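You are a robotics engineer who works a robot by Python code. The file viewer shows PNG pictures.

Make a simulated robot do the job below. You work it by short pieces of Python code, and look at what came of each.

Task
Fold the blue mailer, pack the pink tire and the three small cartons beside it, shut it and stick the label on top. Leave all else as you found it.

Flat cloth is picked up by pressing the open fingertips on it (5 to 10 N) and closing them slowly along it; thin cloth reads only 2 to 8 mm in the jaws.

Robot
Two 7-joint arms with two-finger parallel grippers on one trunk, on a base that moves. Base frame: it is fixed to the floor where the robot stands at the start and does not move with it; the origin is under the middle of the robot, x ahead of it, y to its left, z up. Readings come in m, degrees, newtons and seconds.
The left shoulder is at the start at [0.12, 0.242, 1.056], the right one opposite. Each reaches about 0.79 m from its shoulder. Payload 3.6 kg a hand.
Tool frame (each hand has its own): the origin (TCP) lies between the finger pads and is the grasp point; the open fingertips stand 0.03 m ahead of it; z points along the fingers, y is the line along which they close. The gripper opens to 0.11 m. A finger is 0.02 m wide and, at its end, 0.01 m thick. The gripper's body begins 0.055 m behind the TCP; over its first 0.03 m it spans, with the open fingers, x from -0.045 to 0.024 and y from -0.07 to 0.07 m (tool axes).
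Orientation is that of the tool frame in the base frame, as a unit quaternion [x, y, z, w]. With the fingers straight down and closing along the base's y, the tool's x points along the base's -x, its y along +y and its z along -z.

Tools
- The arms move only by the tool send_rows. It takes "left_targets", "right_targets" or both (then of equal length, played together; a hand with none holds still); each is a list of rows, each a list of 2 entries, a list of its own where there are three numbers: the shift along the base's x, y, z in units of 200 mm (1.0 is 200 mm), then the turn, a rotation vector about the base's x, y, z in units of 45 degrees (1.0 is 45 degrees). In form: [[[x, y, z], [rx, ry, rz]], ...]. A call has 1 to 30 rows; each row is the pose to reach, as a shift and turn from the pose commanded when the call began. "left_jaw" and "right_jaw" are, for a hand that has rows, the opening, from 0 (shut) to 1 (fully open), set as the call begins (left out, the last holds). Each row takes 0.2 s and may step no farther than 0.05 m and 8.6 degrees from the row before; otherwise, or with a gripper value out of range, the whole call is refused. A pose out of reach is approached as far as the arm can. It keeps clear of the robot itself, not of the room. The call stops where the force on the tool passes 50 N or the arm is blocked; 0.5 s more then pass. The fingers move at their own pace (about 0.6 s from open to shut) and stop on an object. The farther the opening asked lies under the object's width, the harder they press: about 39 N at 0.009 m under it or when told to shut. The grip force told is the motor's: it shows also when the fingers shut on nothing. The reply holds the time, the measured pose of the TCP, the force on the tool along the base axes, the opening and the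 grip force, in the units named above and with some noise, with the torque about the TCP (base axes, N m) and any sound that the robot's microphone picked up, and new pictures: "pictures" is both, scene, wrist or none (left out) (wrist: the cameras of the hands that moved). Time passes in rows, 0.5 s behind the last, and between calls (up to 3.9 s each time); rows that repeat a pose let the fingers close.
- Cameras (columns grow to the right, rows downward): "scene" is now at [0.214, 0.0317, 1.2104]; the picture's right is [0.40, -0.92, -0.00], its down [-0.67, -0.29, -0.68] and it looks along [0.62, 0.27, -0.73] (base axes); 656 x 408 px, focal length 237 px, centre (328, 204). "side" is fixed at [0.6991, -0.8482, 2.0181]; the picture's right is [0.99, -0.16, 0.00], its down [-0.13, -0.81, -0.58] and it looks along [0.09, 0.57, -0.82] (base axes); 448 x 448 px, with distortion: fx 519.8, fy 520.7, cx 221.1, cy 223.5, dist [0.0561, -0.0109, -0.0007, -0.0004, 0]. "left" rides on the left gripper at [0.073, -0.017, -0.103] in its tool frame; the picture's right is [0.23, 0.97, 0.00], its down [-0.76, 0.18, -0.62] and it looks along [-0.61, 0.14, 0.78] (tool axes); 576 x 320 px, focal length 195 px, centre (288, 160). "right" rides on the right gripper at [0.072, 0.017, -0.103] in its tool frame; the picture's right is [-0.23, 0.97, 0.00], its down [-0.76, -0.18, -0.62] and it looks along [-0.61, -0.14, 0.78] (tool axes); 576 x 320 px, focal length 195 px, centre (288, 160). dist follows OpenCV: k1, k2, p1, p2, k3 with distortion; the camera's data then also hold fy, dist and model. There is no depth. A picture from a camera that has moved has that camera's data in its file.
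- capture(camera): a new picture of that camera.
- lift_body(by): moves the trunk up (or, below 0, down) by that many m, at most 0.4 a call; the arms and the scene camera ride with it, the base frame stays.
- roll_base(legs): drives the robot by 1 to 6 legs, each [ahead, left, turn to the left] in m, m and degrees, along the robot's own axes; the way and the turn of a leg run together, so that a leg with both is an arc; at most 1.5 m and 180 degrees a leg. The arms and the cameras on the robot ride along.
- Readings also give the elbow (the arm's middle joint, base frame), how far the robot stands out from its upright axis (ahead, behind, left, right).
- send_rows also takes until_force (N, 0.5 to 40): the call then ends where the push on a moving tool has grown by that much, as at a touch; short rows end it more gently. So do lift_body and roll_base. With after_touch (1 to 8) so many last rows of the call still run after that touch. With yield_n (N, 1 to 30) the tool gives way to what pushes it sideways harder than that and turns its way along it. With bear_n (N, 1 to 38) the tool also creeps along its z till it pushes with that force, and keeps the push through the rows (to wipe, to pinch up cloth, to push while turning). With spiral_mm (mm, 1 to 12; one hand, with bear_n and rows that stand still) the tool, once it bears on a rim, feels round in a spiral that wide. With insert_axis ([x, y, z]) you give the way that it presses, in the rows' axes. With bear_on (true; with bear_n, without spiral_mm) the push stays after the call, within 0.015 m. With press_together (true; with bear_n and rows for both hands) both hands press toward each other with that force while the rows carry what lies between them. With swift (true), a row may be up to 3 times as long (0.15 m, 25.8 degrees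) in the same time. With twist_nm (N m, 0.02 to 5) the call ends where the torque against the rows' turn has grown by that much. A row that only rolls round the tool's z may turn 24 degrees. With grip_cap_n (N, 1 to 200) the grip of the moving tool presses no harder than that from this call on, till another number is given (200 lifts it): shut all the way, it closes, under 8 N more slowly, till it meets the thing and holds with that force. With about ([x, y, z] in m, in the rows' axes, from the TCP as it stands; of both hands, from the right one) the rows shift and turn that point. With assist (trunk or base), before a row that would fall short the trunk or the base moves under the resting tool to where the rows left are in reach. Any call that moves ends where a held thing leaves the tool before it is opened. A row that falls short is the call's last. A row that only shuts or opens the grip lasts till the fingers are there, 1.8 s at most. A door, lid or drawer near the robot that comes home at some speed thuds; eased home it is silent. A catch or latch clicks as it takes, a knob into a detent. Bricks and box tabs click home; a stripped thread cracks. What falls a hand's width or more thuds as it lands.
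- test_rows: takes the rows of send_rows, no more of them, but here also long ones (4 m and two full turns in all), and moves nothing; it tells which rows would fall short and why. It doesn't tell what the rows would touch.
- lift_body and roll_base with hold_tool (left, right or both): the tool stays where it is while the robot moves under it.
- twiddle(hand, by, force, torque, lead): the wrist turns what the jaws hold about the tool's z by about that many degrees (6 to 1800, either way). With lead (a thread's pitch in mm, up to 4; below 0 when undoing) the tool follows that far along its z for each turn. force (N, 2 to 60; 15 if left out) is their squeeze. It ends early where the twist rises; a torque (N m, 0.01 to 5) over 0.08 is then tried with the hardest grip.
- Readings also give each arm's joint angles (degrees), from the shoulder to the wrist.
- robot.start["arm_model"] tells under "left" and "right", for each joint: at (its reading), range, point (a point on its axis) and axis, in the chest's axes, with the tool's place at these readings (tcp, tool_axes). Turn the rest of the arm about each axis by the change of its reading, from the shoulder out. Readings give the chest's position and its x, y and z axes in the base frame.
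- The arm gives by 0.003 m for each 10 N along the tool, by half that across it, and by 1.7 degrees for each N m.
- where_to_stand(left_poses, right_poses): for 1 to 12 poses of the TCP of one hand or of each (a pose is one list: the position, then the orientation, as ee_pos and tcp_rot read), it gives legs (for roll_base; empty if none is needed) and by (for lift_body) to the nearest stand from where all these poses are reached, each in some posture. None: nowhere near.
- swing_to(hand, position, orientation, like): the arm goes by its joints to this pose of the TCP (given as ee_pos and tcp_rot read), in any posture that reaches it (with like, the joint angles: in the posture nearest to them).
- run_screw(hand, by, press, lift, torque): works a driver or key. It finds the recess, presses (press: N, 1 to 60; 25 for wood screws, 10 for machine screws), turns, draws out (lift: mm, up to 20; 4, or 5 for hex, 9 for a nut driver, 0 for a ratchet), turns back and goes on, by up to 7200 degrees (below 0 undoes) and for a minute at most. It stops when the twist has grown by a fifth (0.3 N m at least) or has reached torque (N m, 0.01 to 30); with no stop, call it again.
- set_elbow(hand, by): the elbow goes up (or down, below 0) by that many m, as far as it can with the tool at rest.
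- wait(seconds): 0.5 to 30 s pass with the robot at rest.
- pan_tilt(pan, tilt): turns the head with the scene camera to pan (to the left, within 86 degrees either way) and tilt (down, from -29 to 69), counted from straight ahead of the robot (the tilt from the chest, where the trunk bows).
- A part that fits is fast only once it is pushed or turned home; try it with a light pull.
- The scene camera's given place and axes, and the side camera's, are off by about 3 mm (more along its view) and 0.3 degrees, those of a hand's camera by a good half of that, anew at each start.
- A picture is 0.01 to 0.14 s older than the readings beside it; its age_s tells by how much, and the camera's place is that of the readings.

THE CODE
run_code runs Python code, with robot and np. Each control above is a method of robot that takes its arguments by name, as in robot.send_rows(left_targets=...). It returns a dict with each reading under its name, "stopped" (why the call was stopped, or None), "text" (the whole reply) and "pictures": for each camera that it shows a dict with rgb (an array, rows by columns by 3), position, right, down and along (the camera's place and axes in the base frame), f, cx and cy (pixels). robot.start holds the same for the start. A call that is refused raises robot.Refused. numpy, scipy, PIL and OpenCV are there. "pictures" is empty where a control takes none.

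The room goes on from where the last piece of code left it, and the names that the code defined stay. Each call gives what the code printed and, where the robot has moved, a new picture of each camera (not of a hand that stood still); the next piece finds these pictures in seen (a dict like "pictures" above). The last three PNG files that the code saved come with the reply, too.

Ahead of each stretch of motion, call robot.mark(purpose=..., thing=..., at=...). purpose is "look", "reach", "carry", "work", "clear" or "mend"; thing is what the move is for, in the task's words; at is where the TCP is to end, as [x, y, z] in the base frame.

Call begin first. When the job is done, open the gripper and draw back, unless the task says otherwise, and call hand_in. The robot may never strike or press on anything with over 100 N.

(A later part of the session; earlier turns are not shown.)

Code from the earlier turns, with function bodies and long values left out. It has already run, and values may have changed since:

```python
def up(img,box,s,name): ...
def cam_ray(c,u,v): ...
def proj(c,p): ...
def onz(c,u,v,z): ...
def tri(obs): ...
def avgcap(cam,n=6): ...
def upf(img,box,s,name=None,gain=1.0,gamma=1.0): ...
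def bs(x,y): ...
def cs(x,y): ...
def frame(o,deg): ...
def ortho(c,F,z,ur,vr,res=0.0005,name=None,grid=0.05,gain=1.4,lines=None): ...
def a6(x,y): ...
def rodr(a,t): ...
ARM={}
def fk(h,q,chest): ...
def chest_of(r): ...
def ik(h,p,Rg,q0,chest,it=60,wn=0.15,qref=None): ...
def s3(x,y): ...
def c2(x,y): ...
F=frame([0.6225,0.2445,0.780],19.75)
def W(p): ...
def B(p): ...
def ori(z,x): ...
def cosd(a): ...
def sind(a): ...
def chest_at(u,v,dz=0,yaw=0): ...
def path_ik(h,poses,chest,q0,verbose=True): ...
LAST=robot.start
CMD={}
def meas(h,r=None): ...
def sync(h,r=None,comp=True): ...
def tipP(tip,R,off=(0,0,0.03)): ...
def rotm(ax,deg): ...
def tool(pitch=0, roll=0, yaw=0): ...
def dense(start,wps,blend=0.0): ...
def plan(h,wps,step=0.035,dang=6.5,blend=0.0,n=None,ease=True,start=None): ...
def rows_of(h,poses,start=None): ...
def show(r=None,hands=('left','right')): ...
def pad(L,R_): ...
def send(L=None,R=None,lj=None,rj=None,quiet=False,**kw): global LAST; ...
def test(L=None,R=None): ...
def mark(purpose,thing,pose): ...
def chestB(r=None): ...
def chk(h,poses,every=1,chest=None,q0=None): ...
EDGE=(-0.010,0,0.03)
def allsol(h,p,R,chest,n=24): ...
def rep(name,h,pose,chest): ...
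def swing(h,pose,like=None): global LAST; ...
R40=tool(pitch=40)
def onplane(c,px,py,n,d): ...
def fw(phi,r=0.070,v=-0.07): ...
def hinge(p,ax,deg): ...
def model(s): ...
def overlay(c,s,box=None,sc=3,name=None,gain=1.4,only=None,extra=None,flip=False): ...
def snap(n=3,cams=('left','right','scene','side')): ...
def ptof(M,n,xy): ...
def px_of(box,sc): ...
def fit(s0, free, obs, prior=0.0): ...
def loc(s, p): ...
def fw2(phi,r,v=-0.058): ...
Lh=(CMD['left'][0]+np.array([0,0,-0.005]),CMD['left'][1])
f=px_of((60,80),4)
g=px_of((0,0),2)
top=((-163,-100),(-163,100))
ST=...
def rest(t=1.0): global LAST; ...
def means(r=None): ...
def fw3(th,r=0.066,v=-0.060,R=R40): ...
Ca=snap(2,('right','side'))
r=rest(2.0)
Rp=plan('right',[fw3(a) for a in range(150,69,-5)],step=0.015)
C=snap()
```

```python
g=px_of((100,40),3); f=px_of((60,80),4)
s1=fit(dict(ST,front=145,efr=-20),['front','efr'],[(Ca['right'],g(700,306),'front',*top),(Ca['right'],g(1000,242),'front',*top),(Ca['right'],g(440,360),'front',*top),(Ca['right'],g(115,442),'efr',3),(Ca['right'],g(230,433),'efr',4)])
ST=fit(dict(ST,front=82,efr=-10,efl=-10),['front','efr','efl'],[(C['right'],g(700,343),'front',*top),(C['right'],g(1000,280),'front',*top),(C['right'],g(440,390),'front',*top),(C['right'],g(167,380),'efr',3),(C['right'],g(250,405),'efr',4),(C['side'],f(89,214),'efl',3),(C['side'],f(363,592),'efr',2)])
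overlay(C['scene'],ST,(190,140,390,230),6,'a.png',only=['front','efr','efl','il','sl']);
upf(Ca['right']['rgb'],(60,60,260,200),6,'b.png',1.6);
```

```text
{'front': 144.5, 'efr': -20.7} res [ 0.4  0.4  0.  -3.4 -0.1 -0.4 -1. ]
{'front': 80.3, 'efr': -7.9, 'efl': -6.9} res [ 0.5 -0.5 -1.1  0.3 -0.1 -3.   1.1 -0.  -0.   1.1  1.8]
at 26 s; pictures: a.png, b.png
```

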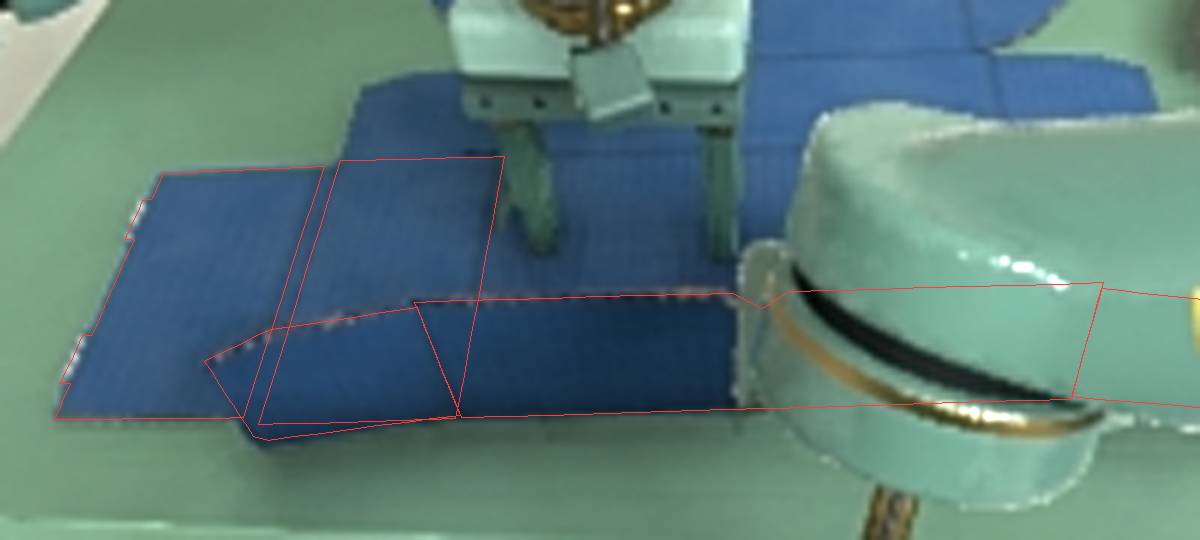

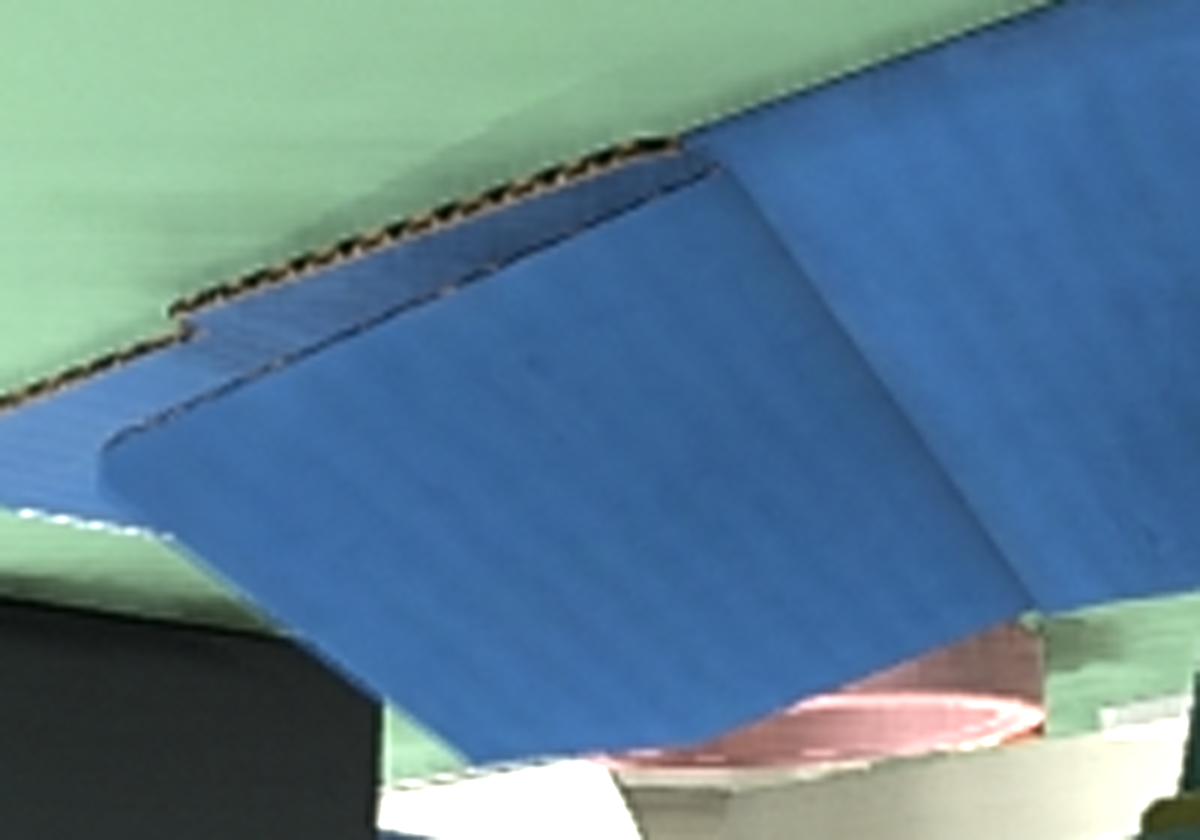

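```python
def tl(s,pitch=0,roll=0,yaw=0): return rotm([0,0,1],s['yaw'])@tool(pitch,roll,yaw)
def ear_pose(s,sx,sg,al,r=0.058,w=0.010,R=None,hy=0.015,hx=0.010):
    # sx=-1 front/+1 back, sg=+1 left/-1 right; al = ear angle; vertical shut fingers bear on its outer face
    d=np.array([-sx*sind(al),sg*cosd(al),0]); n=np.array([sx*cosd(al),sg*sind(al),0])
    sup=abs(n[0])*hx+abs(n[1])*hy
    p=np.array([sx*0.0845,sg*0.1235,w])+r*d+(0.0015+sup)*n
    return tipP(loc(s,p),tl(s) if R is None else R)
start=tipP(loc(ST,[-0.135,-0.175,0.012]),tl(ST))
Rp=plan('right',[tipP(loc(ST,[-0.14,-0.12,0.05]),tl(ST,20)),start,ear_pose(ST,-1,-1,-15)],blend=0.015)
Rp2=plan('right',[ear_pose(ST,-1,-1,a) for a in range(-10,149,6)],step=0.013,blend=0.003,start=Rp[-1])
print(len(Rp),len(Rp2)); chk('right',Rp+Rp2,4); test(None,Rp+Rp2)
```

```text
8 15
0 [-119  -84   79] [ 122   -7 -115   93 -135   69 -106] err 0.000 0.0 elb [-0.34 -0.33  0.35] wr [-0.23 -0.09  0.23]
4 [-120 -158   65] [ 117    1 -110   81 -107   77 -148] err 0.000 0.0 elb [-0.34 -0.37  0.33] wr [-0.16 -0.16  0.25]
6 [ -99 -190   42] [ 112   -4 -111   60 -100   89 -170] err 0.000 1.8 elb [-0.33 -0.35  0.3 ] wr [-0.1  -0.19  0.23]
7 [ -86 -190   40] [ 112   -7 -113   53  -97   89 -170] err 0.000 6.0 elb [-0.33 -0.33  0.3 ] wr [-0.09 -0.19  0.23]
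8 [ -80 -192   40] [ 112   -8 -114   50  -96   89 -170] err 0.000 8.0 elb [-0.33 -0.33  0.29] wr [-0.08 -0.19  0.23]
9 [ -68 -194   40] [ 111  -11 -115   43  -95   91 -170] err 0.000 12.6 elb [-0.33 -0.31  0.29] wr [-0.07 -0.19  0.23]
10 [ -56 -195   40] [ 109  -14 -115   34  -95   93 -170] err 0.001 18.2 elb [-0.33 -0.29  0.28] wr [-0.06 -0.19  0.23]
11 [ -45 -193   40] [ 106  -20 -114   21  -97   97 -170] err 0.002 26.0 elb [-0.33 -0.26  0.26] wr [-0.05 -0.19  0.23]
12 [ -33 -189   40] [ 104  -21 -112   14  -99   98 -170] err 0.020 31.2 elb [-0.33 -0.26  0.26] wr [-0.04 -0.21  0.23]
13 [ -23 -182   40] [ 104  -21 -113   12  -98   97 -170] err 0.038 33.5 elb [-0.33 -0.26  0.25] wr [-0.04 -0.22  0.23]
14 [ -15 -174   40] [ 104  -21 -114   12  -96   96 -170] err 0.045 33.1 elb [-0.33 -0.26  0.26] wr [-0.04 -0.22  0.23]
15 [  -8 -164   40] [ 104  -21 -115   10  -94   96 -170] err 0.064 34.9 elb [-0.33 -0.26  0.25] wr [-0.04 -0.23  0.23]
16 [  -4 -153   40] [ 104  -21 -115   10  -94   95 -170] err 0.075 34.7 elb [-0.33 -0.26  0.25] wr [-0.04 -0.23  0.23]
17 [  -2 -141   40] [ 104  -21 -115   10  -94   95 -170] err 0.087 34.5 elb [-0.33 -0.26  0.25] wr [-0.04 -0.23  0.23]
18 [  -1 -129   40] [ 104  -21 -115   10  -94   95 -170] err 0.098 34.4 elb [-0.33 -0.26  0.25] wr [-0.04 -0.23  0.23]
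19 [  -4 -117   40] [ 104  -21 -115   10  -95   95 -170] err 0.110 34.4 elb [-0.33 -0.26  0.25] wr [-0.04 -0.23  0.23]
20 [  -8 -106   40] [ 104  -21 -114   10  -95   95 -170] err 0.121 34.5 elb [-0.33 -0.26  0.25] wr [-0.04 -0.23  0.23]
21 [-15 -96  40] [ 103  -21 -114   10  -96   96 -170] err 0.131 34.6 elb [-0.33 -0.26  0.25] wr [-0.04 -0.23  0.23]
22 [-19 -93  40] [ 103  -21 -114   10  -97   96 -170] err 0.135 34.7 elb [-0.33 -0.26  0.25] wr [-0.04 -0.23  0.23]
23 right hand would fall short: row 8, 9, 10, 11, 12, 13, 14, 15, 16, 17, 18, 19, 20, 21, 22, 23 (row 8: joint 7 at its end (1 is at the shoulder); short by 0.007 m and 0.0 degrees; no clear posture reaches the last pose from here; it does with the base 0.071 m ahead and 0.071 to the left; it does with the tool turned by [13.0, -27.0, 0.0] degrees about the base axes; with assist the robot looks for a place from which the rows are in reach)
at 26 s; pictures: scene, side
```

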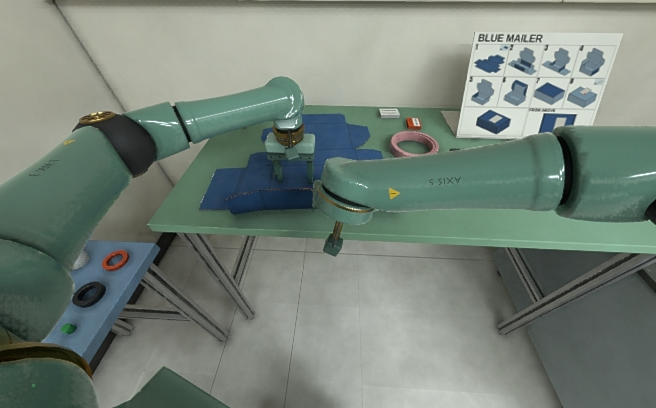

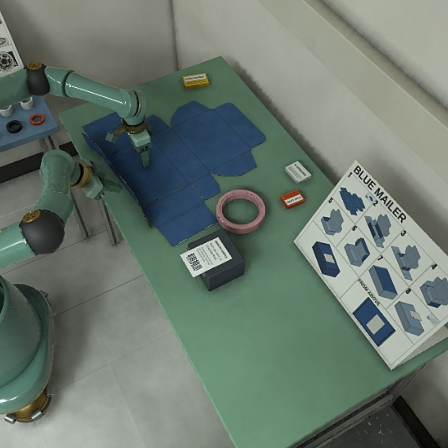

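```python
for su,sv,yw in [(-0.46,-0.03,3),(-0.43,-0.05,6)]:
    ch=chest_at(su,sv,0,yw); print('stand',su,sv,yw)
    for name,tp,R in [('front ear0',[-0.125,-0.185,0.01],tl(ST)),('front ear1',[-0.03,-0.09,0.01],tl(ST)),('back ear0',[0.12,-0.16,0.0],tl(ST)),('back ear grip',[0.135,-0.124,0.045],tl(ST,-10)),('wall up',[0.02,-0.124,0.035],tl(ST,10)),('side',[0,-0.24,0],tl(ST)),('side roll',[0,-0.09,0.07],tl(ST,0,45)),('side in',[0,-0.07,0.02],tl(ST,0,-10))]:
        rep(name,'right',tipP(loc(ST,tp),R),ch)
```

```text
stand -0.46 -0.03 3
front ear0 
front ear1 + m26 [ 107   30 -100  118 -123   97 -125] e[-0.04 -0.38  0.28] | - m26 [ 101   31  -94  118  116 -105  117] e[-0.04 -0.38  0.25]
back ear0 + m17 [ 113   27 -111   83 -107   87 -155] e[-0.03 -0.37  0.3 ] | - m48 [  96   29  -85   83  116 -108   85] e[-0.04 -0.37  0.23]
back ear grip - m30 [ 102   16  -85   62  134 -123   86] e[-0.02 -0.31  0.26]
wall up + m25 [ 121   34 -111  118 -120   85 -123] e[-0.05 -0.4   0.33] | - m25 [ 102   37  -90  118  110 -106  113] e[-0.05 -0.41  0.26]
side + m27 [ 120   51 -118  116 -114   84 -144] e[-0.1  -0.48  0.31] | - m27 [  95   54  -87  116  115 -106   93] e[-0.11 -0.49  0.24]
side roll + m23 [  89   55  -78  116  -90   65 -148] e[-0.12 -0.49  0.22] | - m27 [ 64  46 -46 116 121 -88  79] e[-0.13 -0.47  0.14]
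side in + m37 [ 118   16 -110  105 -114   97 -126] e[-0.02 -0.31  0.33] | - m39 [ 110   18 -102  105  124 -108  118] e[-0.02 -0.32  0.29]
stand -0.43 -0.05 6
front ear0 
front ear1 + m19 [ 116   28 -110  124 -116   86 -110] e[ 0.01 -0.37  0.32] | - m19 [ 104   31  -96  124  115 -102  126] e[ 0.01 -0.38  0.26]
back ear0 + m27 [ 117   31 -115   94 -106   83 -144] e[ 0.01 -0.39  0.32] | - m48 [  93   34  -82   94  116 -112   95] e[-0.   -0.4   0.22]
back ear grip + m11 [ 117   21 -110   76  -99  100 -160] e[ 0.02 -0.33  0.32] | - m29 [ 103   23  -87   76  135 -120   94] e[ 0.02 -0.34  0.26]
wall up + m18 [ 121   35 -111  126 -123   87 -114] e[-0.01 -0.41  0.33] | - m18 [ 104   38  -93  126  110 -106  122] e[-0.01 -0.42  0.27]
side + m18 [ 122   55 -120  126 -117   84 -135] e[-0.07 -0.5   0.31] | - m18 [  98   59  -92  126  113 -103  100] e[-0.08 -0.51  0.25]
side roll + m18 [  69   55  -56  126 -105   74 -141] e[-0.09 -0.5   0.17] | - m18 [ 56  48 -40 126 116 -88  87] e[-0.1  -0.48  0.12]
side in + m32 [ 118   17 -110  112 -114   97 -117] e[ 0.02 -0.31  0.33] | - m32 [ 113   18 -105  112  125 -104  125] e[ 0.02 -0.32  0.31]
at 26 s; pictures: none, as the robot has not moved
```

```python
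def one(h,pose,ch,q0):
    q,ep,er,P=ik(h,pose[0],pose[1],q0,ch,it=90,wn=0.4); rng=ARM[h]['rng']; mg=np.minimum(q-rng[:,0],rng[:,1]-q)
    return 'j%d:%d%s'%(mg.argmin()+1,mg.min(),'' if ep<0.001 and er<0.5 else '!(%d,%d)'%(ep*1000,er))
RP=[([-0.115,-0.18,0.01],tl(ST)),([-0.03,-0.09,0.01],tl(ST)),([0.115,-0.16,0.0],tl(ST)),([0.13,-0.124,0.05],tl(ST,5)),([0.02,-0.124,0.035],tl(ST,10))]
LP=[([0.01,0.058,0.0],tl(ST)),([-0.115,0.18,0.01],tl(ST)),([-0.03,0.09,0.01],tl(ST)),([0.105,0.18,0.03],tl(ST,0,-35)),([0.0,0.24,0.0],tl(ST)),([0.0,0.09,0.06],tl(ST,0,-45)),([0.0,0.11,0.02],tl(ST))]
for su in [-0.52,-0.50,-0.48]:
  for sv,yw in [(-0.02,4),(-0.06,4),(-0.10,6),(-0.10,12)]:
    ch=chest_at(su,sv,0,yw)
    print(su,sv,yw,'R',[one('right',tipP(loc(ST,p),R),ch,[117,25,-110,100,-110,90,-140]) for p,R in RP],'L',[one('left',tipP(loc(ST,p),R),ch,[96,40,-83,100,116,-107,90]) for p,R in LP])
```

```text
-0.52 -0.02 4 R ['j4:13', 'j3:37', 'j7:4', 'j7:8', 'j3:35'] L ['j2:39', 'j4:13', 'j4:40', 'j5:42', 'j4:37', 'j4:37', 'j5:44']
-0.52 -0.06 4 R ['j4:16', 'j3:37', 'j7:6', 'j7:9', 'j3:36'] L ['j2:46', 'j4:12', 'j4:37', 'j5:39', 'j4:38', 'j4:38', 'j4:42']
-0.52 -0.1 6 R ['j4:17', 'j3:38', 'j7:9', 'j7:12', 'j3:36'] L ['j5:47', 'j4:13', 'j4:37', 'j5:38', 'j4:41', 'j5:38', 'j4:43']
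-0.52 -0.1 12 R ['j4:11', 'j4:37', 'j7:14', 'j7:18', 'j4:36'] L ['j2:38', 'j4:19', 'j4:44', 'j5:42', 'j5:47', 'j5:39', 'j5:44']
-0.5 -0.02 4 R ['j4:9', 'j4:32', 'j7:9', 'j7:13', 'j4:33'] L ['j2:41', 'j4:9', 'j4:35', 'j5:41', 'j4:32', 'j4:32', 'j4:40']
-0.5 -0.06 4 R ['j4:11', 'j4:37', 'j7:11', 'j7:15', 'j3:36'] L ['j4:45', 'j4:7', 'j4:32', 'j5:38', 'j4:33', 'j4:33', 'j4:37']
-0.5 -0.1 6 R ['j4:13', 'j3:38', 'j7:14', 'j7:17', 'j3:36'] L ['j4:45', 'j4:9', 'j4:32', 'j5:36', 'j4:36', 'j4:37', 'j4:38']
-0.5 -0.1 12 R ['j4:7', 'j4:33', 'j7:19', 'j7:22', 'j4:31'] L ['j2:41', 'j4:15', 'j4:39', 'j5:39', 'j4:43', 'j5:39', 'j5:44']
-0.48 -0.02 4 R ['j4:5', 'j4:28', 'j7:13', 'j7:18', 'j4:28'] L ['j2:42', 'j4:5', 'j4:30', 'j5:41', 'j4:27', 'j4:27', 'j4:35']
-0.48 -0.06 4 R ['j4:7', 'j4:33', 'j7:16', 'j7:20', 'j4:32'] L ['j4:40', 'j4:3', 'j4:27', 'j5:38', 'j4:28', 'j4:28', 'j4:32']
-0.48 -0.1 6 R ['j4:9', 'j4:36', 'j7:19', 'j7:22', 'j4:34'] L ['j4:39', 'j4:5', 'j4:27', 'j5:35', 'j4:31', 'j4:32', 'j4:33']
-0.48 -0.1 12 R ['j4:3', 'j4:29', 'j7:24', 'j7:27', 'j4:27'] L ['j2:43', 'j4:10', 'j4:34', 'j5:37', 'j4:38', 'j4:38', 'j4:40']
at 26 s; pictures: none, as the robot has not moved
```

```python
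def drive_to(u,v,yaw,hold=None,**kw):
    global LAST
    x,y,hd=LAST['robot x, y, heading']; g=W([u,v,0])[:2]; th=19.75+yaw-hd
    d=g-[x,y]; a=np.radians(hd+th/2); k=np.sinc(np.radians(th/2)/np.pi)
    leg=[float((d[0]*np.cos(a)+d[1]*np.sin(a))/k),float((-d[0]*np.sin(a)+d[1]*np.cos(a))/k),float(th)]
    if hold: kw['hold_tool']=hold
    before={h:meas(h) for h in CMD}
    LAST=robot.roll_base(legs=[leg],**kw)
    for h in CMD: sync(h)
    x,y,hd=LAST['robot x, y, heading']; print('leg',np.round(leg,3),'stand',np.round(B([x,y,0])[:2],3),round(hd-19.75,1)); show()
Rp=plan('right',[tipP(loc(ST,[-0.14,-0.11,0.05]),tl(ST,28)),tipP(loc(ST,[-0.14,-0.17,0.035]),tl(ST,5))],blend=0.02)
chk('right',Rp,10)
mark('reach','blue mailer front right ear',Rp[-1])
send(None,Rp,quiet=True)
drive_to(-0.505,-0.08,8,'both')
C=snap()
overlay(C['side'],ST,(0,60,300,330),3,'a.png'); overlay(C['left'],ST,None,2,'b.png');
```

```text
0 [-121  -87   78] [ 122   -7 -115   94 -135   69 -105] err 0.000 0.0 elb [-0.34 -0.33  0.35] wr [-0.24 -0.09  0.23]
6 [-115 -187   65] [ 116    2 -109   73 -103   85 -162] err 0.000 0.0 elb [-0.34 -0.38  0.32] wr [-0.13 -0.19  0.25]
leg [ 0.169 -0.044 27.75 ] stand [-0.506 -0.082] 7.1
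left tip [21.7 46.   3.7] z [ 0. -0. -1.] x [-1.    0.02 -0.  ] F [-2.82  5.47 19.5 ] M [ 0.022  0.151 -0.03 ] gap 69.3 grip 0.0 q [  97   21  -88   92  116 -108   98] dcmd [-0.4  0.8  5.9]
right tip [-114.4 -197.8   36.5] z [ 0.09  0.   -1.  ] x [-0.99 -0.08 -0.09] F [ 0.47 -0.17 -0.2 ] M [-0.029 -0.021 -0.03 ] gap 0.0 grip 27.6 q [ 124   43 -114  142 -122   88 -106] dcmd [0. 0. 0.]
t 32.0 stopped None []
at 32 s; pictures: scene, right, left, side, a.png, b.png
```

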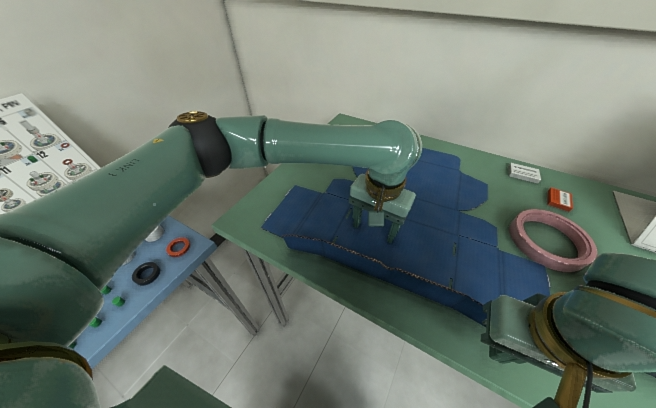

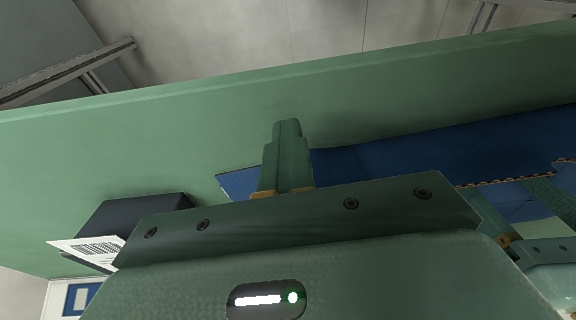

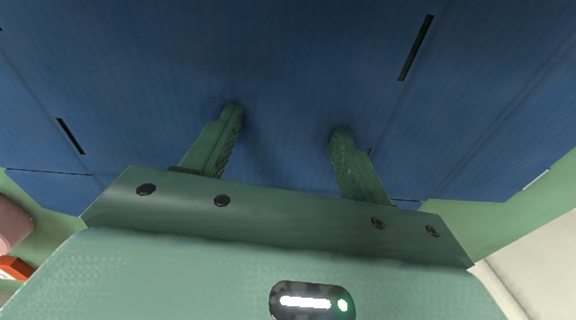

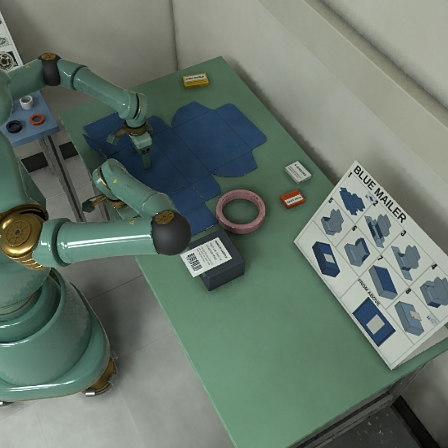

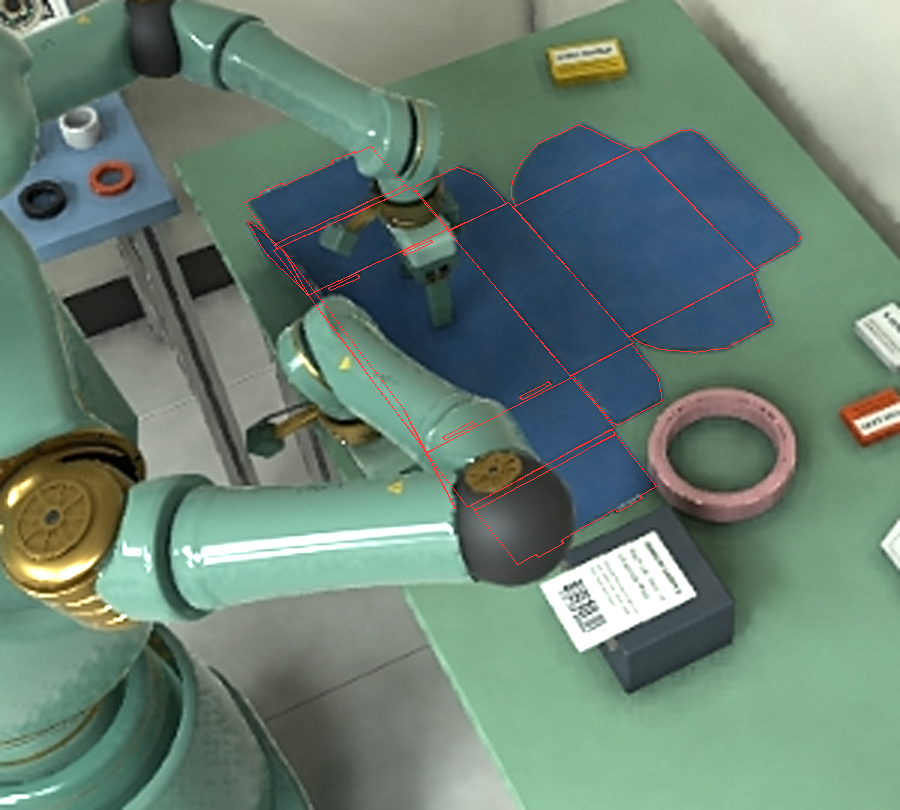

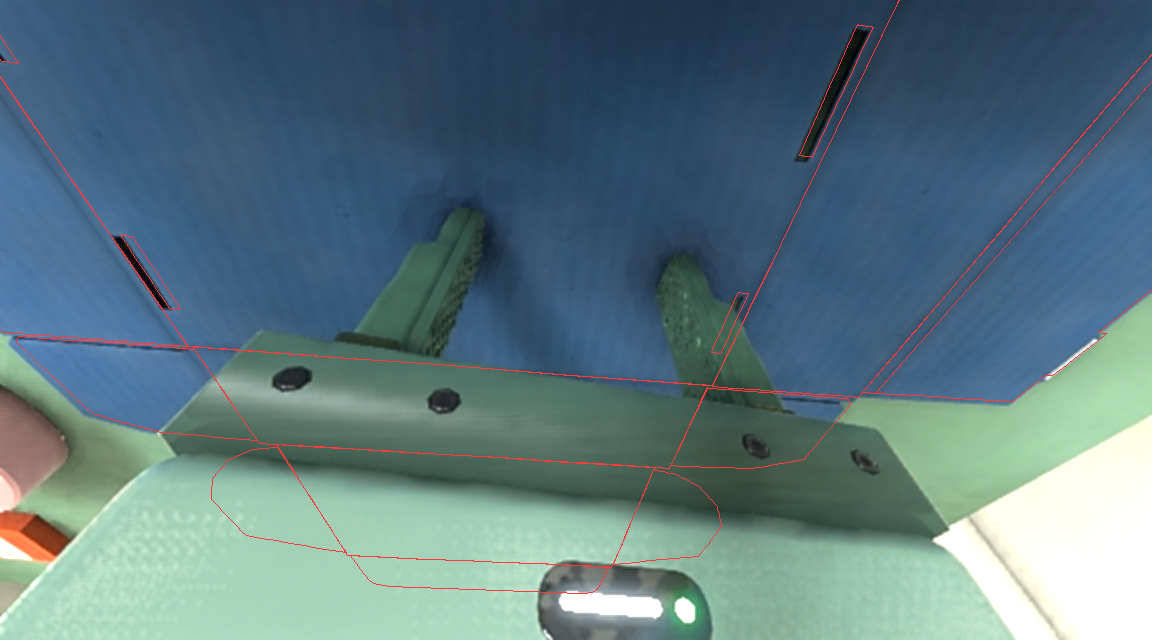

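```python
g=px_of((0,0),2)
obs=[(C['left'],g(862,29),'base',(-62,120.3,3)),(C['left'],g(802,161),'base',(-27.5,120.3,3)),(C['left'],g(118,237),'base',(27.5,-120.3,3)),(C['left'],g(167,309),'base',(62,-120.3,3)),(C['left'],g(738,296),'base',(27.5,120.3,3))]
ST=fit(ST,['u','v','yaw'],obs)
Rp=plan('right',[ear_pose(ST,-1,-1,-22)]+[ear_pose(ST,-1,-1,a) for a in range(-16,149,6)],step=0.014,blend=0.004)
print(len(Rp)); chk('right',Rp,6)
mark('work','blue mailer front right ear',Rp[-1])
send(None,Rp+[Rp[-1]]*2); means()
C=snap(2)
s=dict(ST,efr=148)
overlay(C['scene'],s,(330,170,560,340),5,'a.png',only=['front','efr','base']); overlay(C['left'],s,None,2,'b.png',only=['front','efr','base']);overlay(C['right'],s,None,2,'c.png',only=['front','efr','base']);
```

```text
{'u': 9.9, 'v': -5.4, 'yaw': 5.6} res [-0.1  0.3  0.  -0.5 -0.5 -0.2  0.1  0.5  0.8  0.3]
17
0 [-113 -196   62] [ 118   45 -109  140 -125   93 -110] err 0.000 0.0 elb [-0.1  -0.48  0.32] wr [-0.13 -0.2   0.25]
6 [ -45 -194   40] [ 114   43 -109  123 -119   90 -126] err 0.000 0.0 elb [-0.09 -0.47  0.31] wr [-0.04 -0.19  0.23]
12 [  -1 -135   40] [ 115   30 -110  108 -113   87 -128] err 0.000 0.0 elb [-0.06 -0.41  0.31] wr [-0.   -0.13  0.23]
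16 [-19 -94  40] [ 115   23 -109  107 -112   86 -122] err 0.000 0.0 elb [-0.05 -0.37  0.31] wr [-0.02 -0.09  0.23]
left tip [22.7 45.   3.2] z [ 0. -0. -1.] x [-1.    0.01 -0.  ] F [-0.69  0.46  2.7 ] M [-0.003  0.022 -0.02 ] gap 70.0 grip 0.1 q [  98   21  -88   92  116 -108   98] dcmd [ 0.6 -0.2  5.4]
right tip [-20.4 -95.2   7.7] z [ 0.  0. -1.] x [-1.   -0.09 -0.  ] F [ 0.12 -0.26 -0.3 ] M [-0.029 -0.021  0.02 ] gap 0.0 grip 27.9 q [ 116   23 -110  107 -111   85 -121] dcmd [-1.9 -1.1 -2.6]
t 36.9 stopped None ["right joints allow a turn about the tool's z of: [320.0, -50.0]"]
{'left_mean force': array([0.05, 0.5 , 1.66]), 'right_mean force': array([ 0.47, -0.46,  0.43])}
at 37 s; pictures: scene, right, side, a.png, b.png, c.png
```

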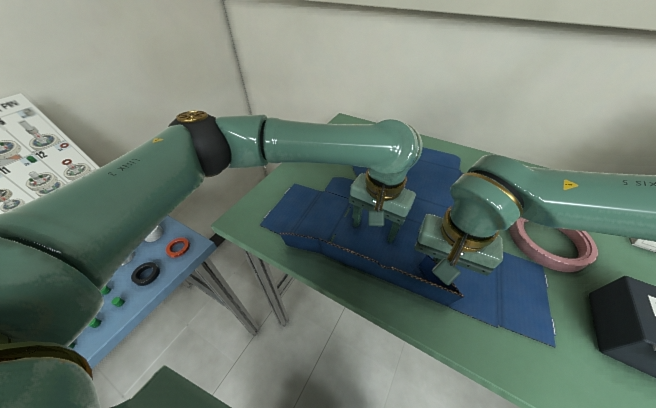

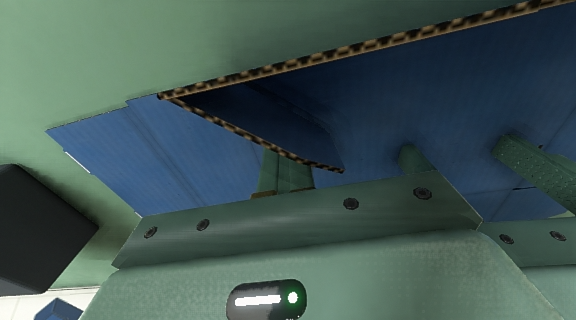

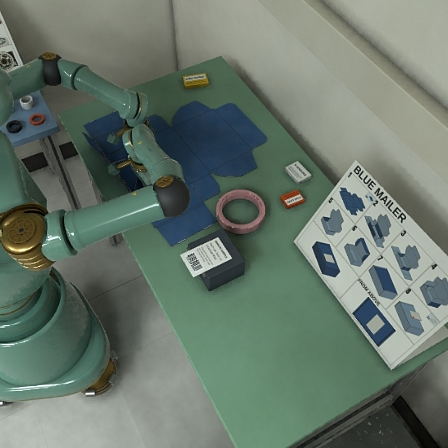

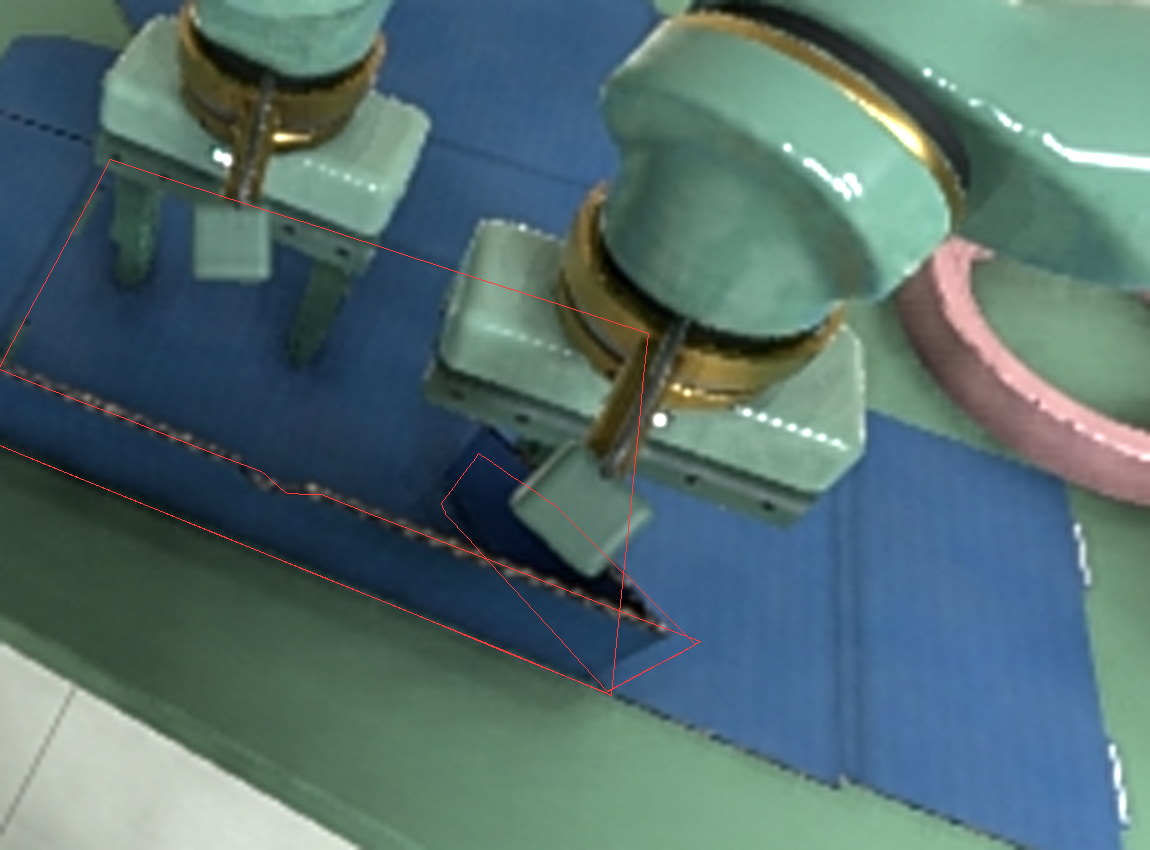

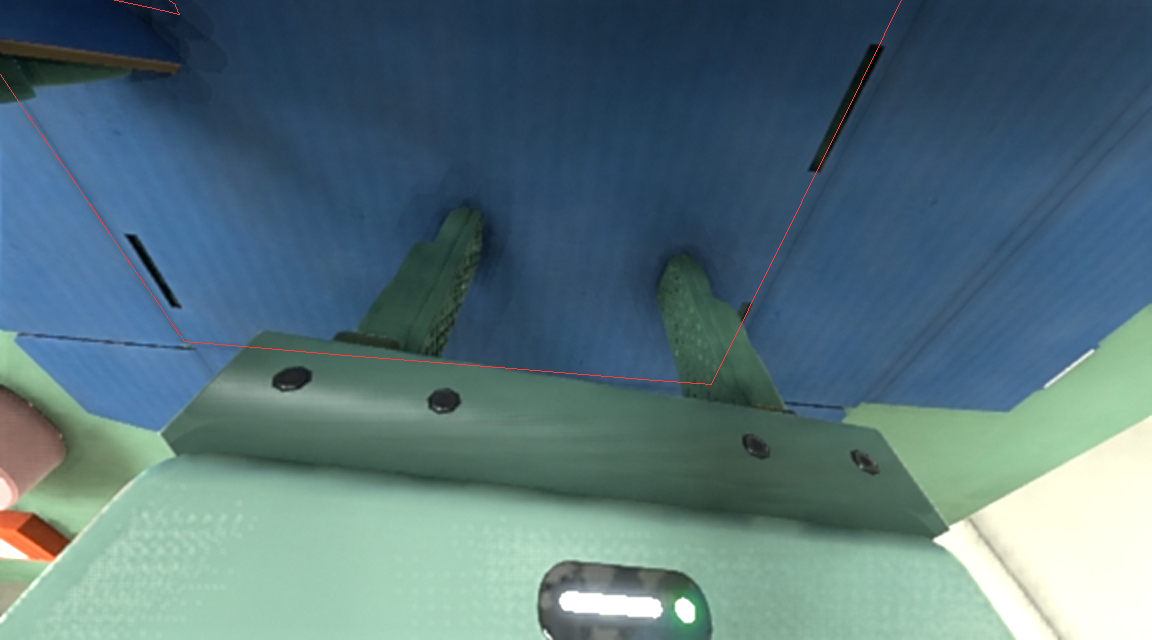

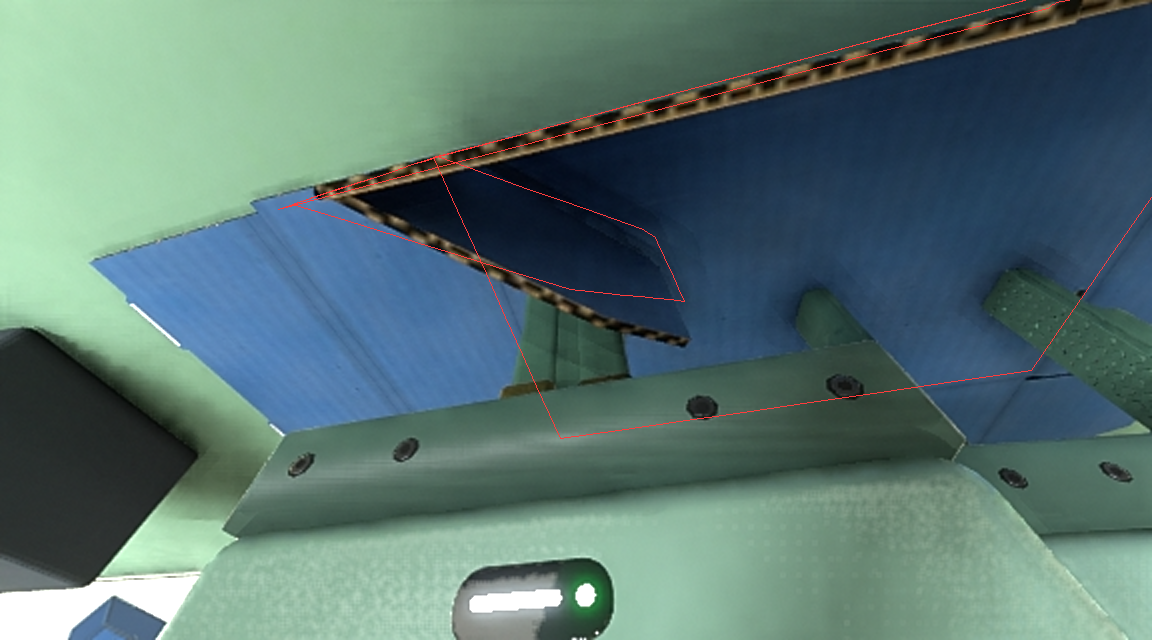

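```python
for h in CMD: sync(h)
g=px_of((0,0),2)
obs=[(C['left'],g(877,46),'base',(-62,120.3,3)),(C['left'],g(815,170),'base',(-27.5,120.3,3)),(C['left'],g(131,235),'base',(27.5,-120.3,3)),(C['left'],g(176,307),'base',(62,-120.3,3)),(C['left'],g(746,305),'base',(27.5,120.3,3)),
 (C['right'],g(92,261),'ir',1),(C['right'],g(687,343),'efr',3),(C['right'],g(480,265),'efr',4,5),(C['right'],g(400,226),'efr',4,5),(C['right'],g(600,122),'front',*top),(C['right'],g(1000,28),'front',*top),(C['left'],g(180,66),'efr',2)]
ST=fit(dict(ST,efr=140),['u','v','yaw','front','efr'],obs)
overlay(C['right'],ST,None,2,'c.png',only=['front','efr','base','sr','ir','pr']);
```

```text
{'u': 12.4, 'v': -1.2, 'yaw': 4.7, 'front': 78.8, 'efr': 139.7} res [ 0.6  1.3  0.1  1.5  0.   0.1  0.9  0.9  1.3 -0.4 -2.3 -0.5 -2.9 -2.2
  1.1  1.7 -0.2  1.6  1.2 -0.1]
at 37 s; pictures: c.png
```

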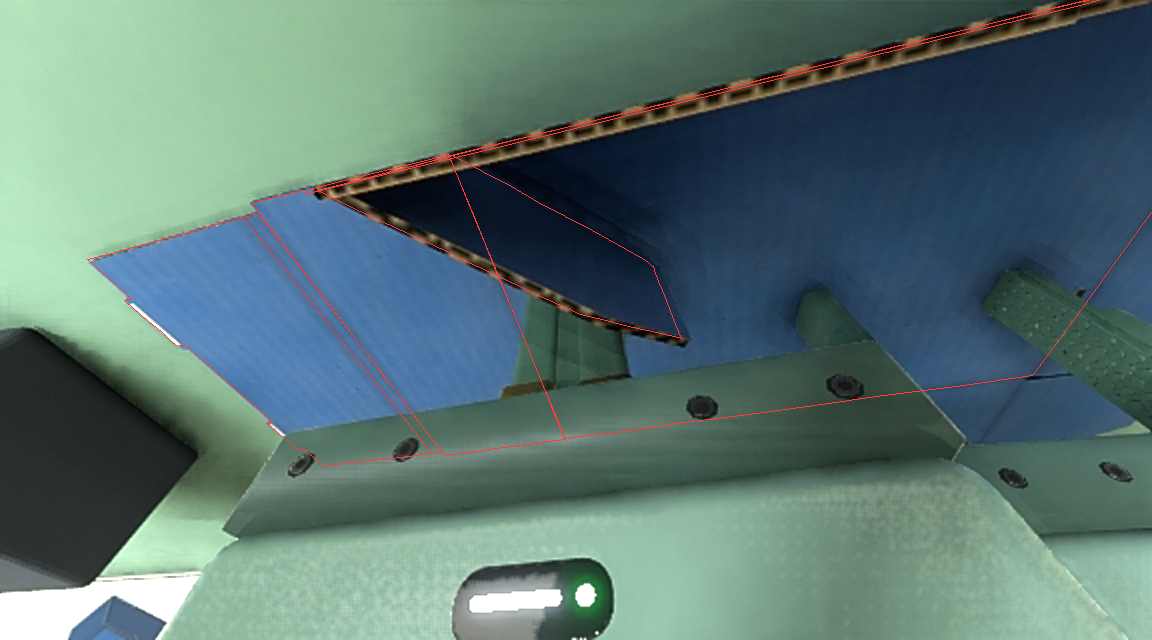

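```python
def padR(gap): return (0,-gap/2,0.03)    # end edge of the pad on the tool's -y side
def padL(gap): return (0,gap/2,0.03)
GP=0.04
pre=tipP(loc(ST,[0.113,-0.210,0.007]),tl(ST,0,6),padR(GP))
Rp=plan('right',[ear_pose(ST,-1,-1,156,w=0.008)],step=0.005,ease=False)
Rp+=[Rp[-1]]
Rp+=plan('right',[ear_pose(ST,-1,-1,130,0.066),ear_pose(ST,-1,-1,100,0.080,0.014),tipP(loc(ST,[0.035,-0.160,0.025]),tl(ST,0,3))],step=0.018,blend=0.008,start=Rp[-1],ease=False)
Lh=(CMD['left'][0]+np.array([0,0,-0.006]),CMD['left'][1])
mark('work','blue mailer front right ear',Rp[2])
send([Lh],Rp,quiet=True)
Rp=plan('right',[tipP(loc(ST,[0.105,-0.212,0.025]),tl(ST,0,6),padR(GP)),pre],step=0.025,blend=0.01)
mark('reach','blue mailer back right ear',Rp[-1])
send(None,Rp,rj=GP)
C=snap(3)
s=dict(ST,efr=85)
overlay(C['scene'],s,(330,170,560,340),5,'a.png',only=['front','efr','base']); overlay(C['right'],s,None,2,'c.png',only=['ebr','back','base','sr','ir','slotr1']);
```

```text
left tip [22.8 44.9  3.1] z [ 0.01 -0.   -1.  ] x [-1.    0.01 -0.01] F [ 0.24  3.63 17.6 ] M [ 0.021  0.088 -0.03 ] gap 70.0 grip 0.1 q [  97   21  -88   92  116 -108   98] dcmd [-0.1 -0.   6.7]
right tip [ 142.4 -183.4   13.3] z [-0.01  0.1  -0.99] x [-1.   -0.09  0.  ] F [ 0.3  -0.64  0.3 ] M [0.013 0.006 0.02 ] gap 40.1 grip 0.0 q [ 113   29 -111   74  -99   84 -162] dcmd [ 1.9 -2.   3.9]
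t 41.8 stopped None ["right joints allow a turn about the tool's z of: [340.0, -10.0]"]
at 42 s; pictures: scene, right, side, a.png, c.png
```

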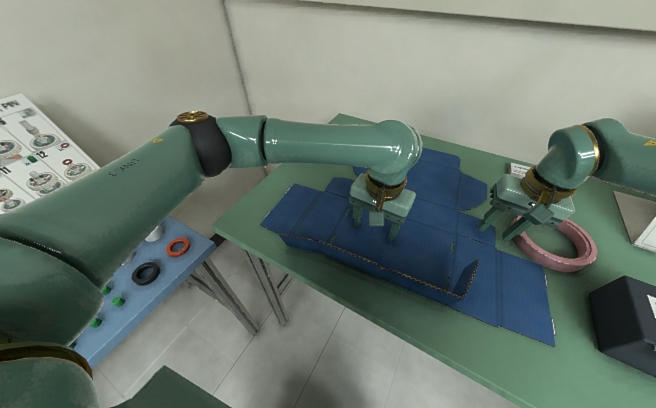

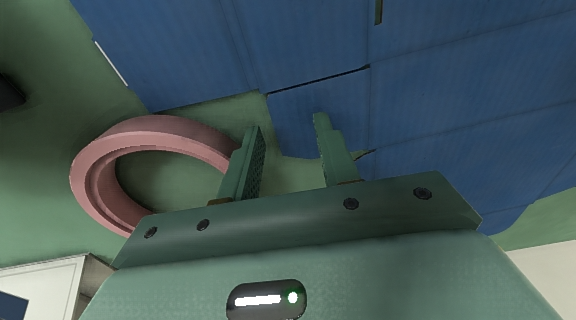

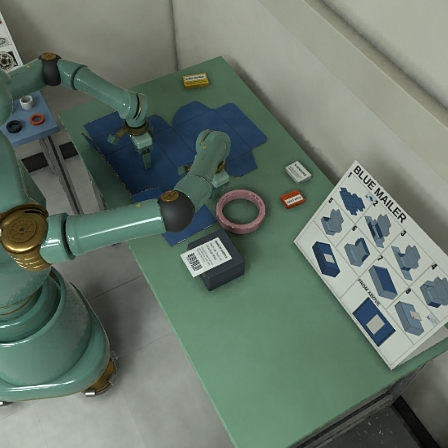

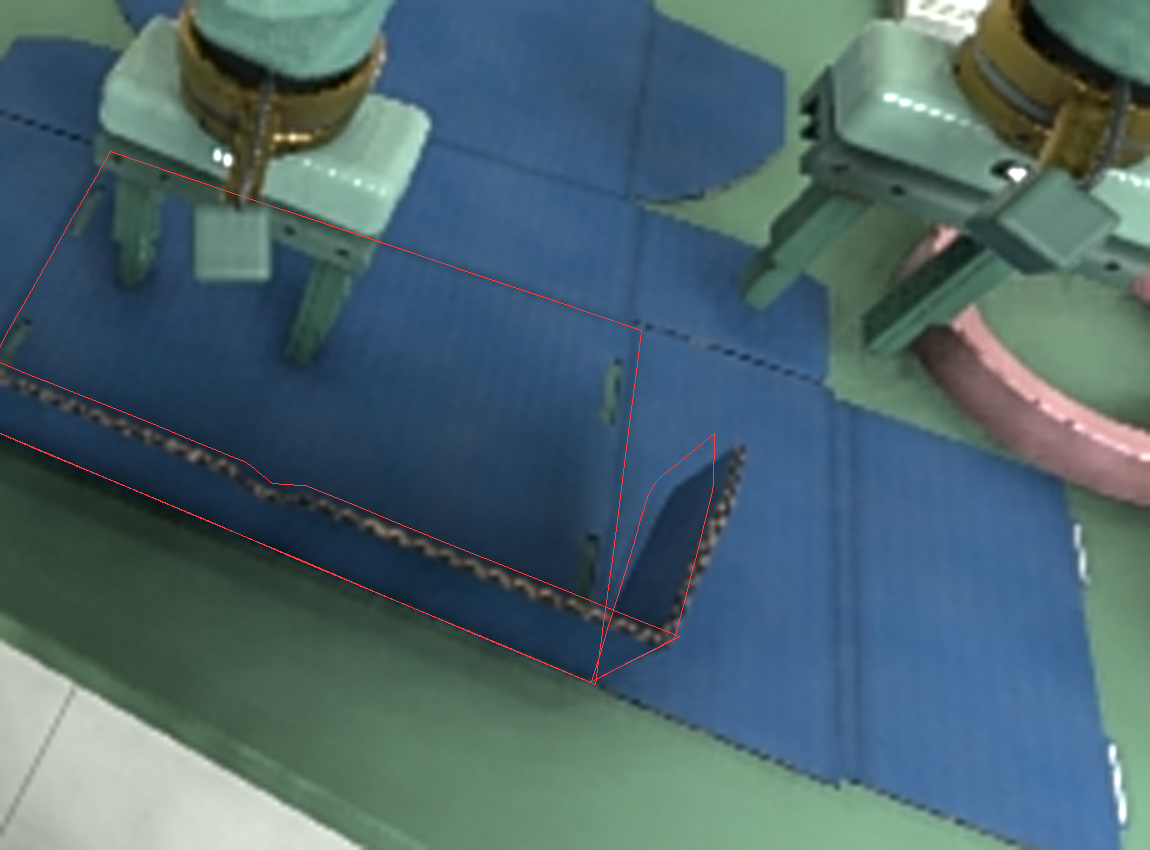

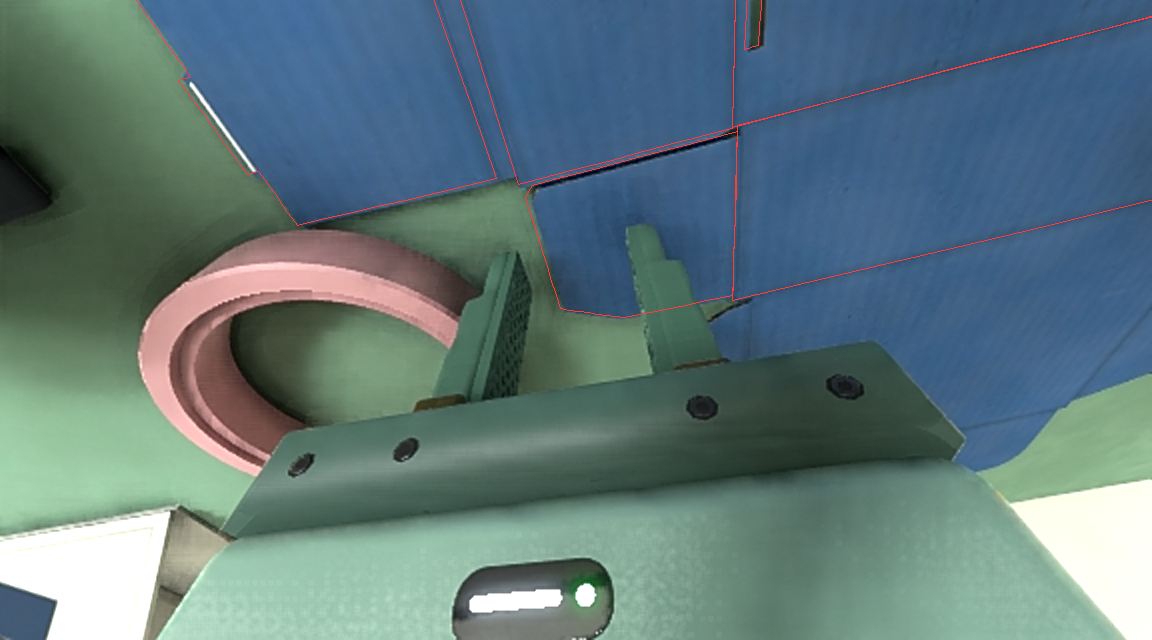

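```python
f=px_of((330,170),5)
ST=dict(ST,efr=76,front=78)
sync('right')
def inloc(s,p): return rotm([0,0,1],-s['yaw'])@(np.array(p)-np.array([s['u'],s['v'],s['w']])/1000)
def ptloc(h,off,s=None):
    p,R=meas(h); return np.round(inloc(s or ST,p+R@np.array(off))*1000,1)
print(ptloc('right',padR(GP)))
R6=tl(ST,0,6)
Rp=plan('right',[tipP(loc(ST,[0.112,-0.208,0.004]),R6,padR(GP)),tipP(loc(ST,[0.112,-0.208,-0.002]),R6,padR(GP))],step=0.002,ease=False)
mark('reach','blue mailer back right ear',Rp[-1])
send(None,Rp,until_force=2.5); print(ptloc('right',padR(GP)))
C=snap(2,('right',)); overlay(C['right'],ST,(220,60,400,180),6,'c.png',only=['ebr','back','base','sr','ir','slotr1']);
```

```text
[ 114.7 -212.2   10.9]
left tip [23.3 44.2  2.4] z [ 0. -0. -1.] x [-1.    0.01 -0.  ] F [ 1.13 -0.41  1.3 ] M [-0.015  0.016  0.01 ] gap 69.9 grip 0.1 q [  98   21  -88   92  116 -108   98] dcmd [ 0.5 -0.7  6. ]
right tip [ 139.6 -177.3    4.2] z [-0.01  0.1  -0.99] x [-1.   -0.08  0.  ] F [-0.45 -0.37  0.7 ] M [-0.04   0.036 -0.03 ] gap 40.1 grip 0.2 q [ 112   28 -111   74  -99   83 -159] dcmd [0. 0. 0.]
t 43.8 stopped stopped in row 8 (right hand): the force on the tool changed by as much as was asked; the commanded pose now lies on the row's line, as far along as the tool got ["right joints allow a turn about the tool's z of: [340.0, -10.0]", "stopped in row 8 (right hand): the force on the tool changed by as much as was asked; the commanded pose now lies on the row's line, as far along as the tool got"]
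[ 112.3 -205.9    1.8]
at 44 s; pictures: scene, right, side, c.png
```

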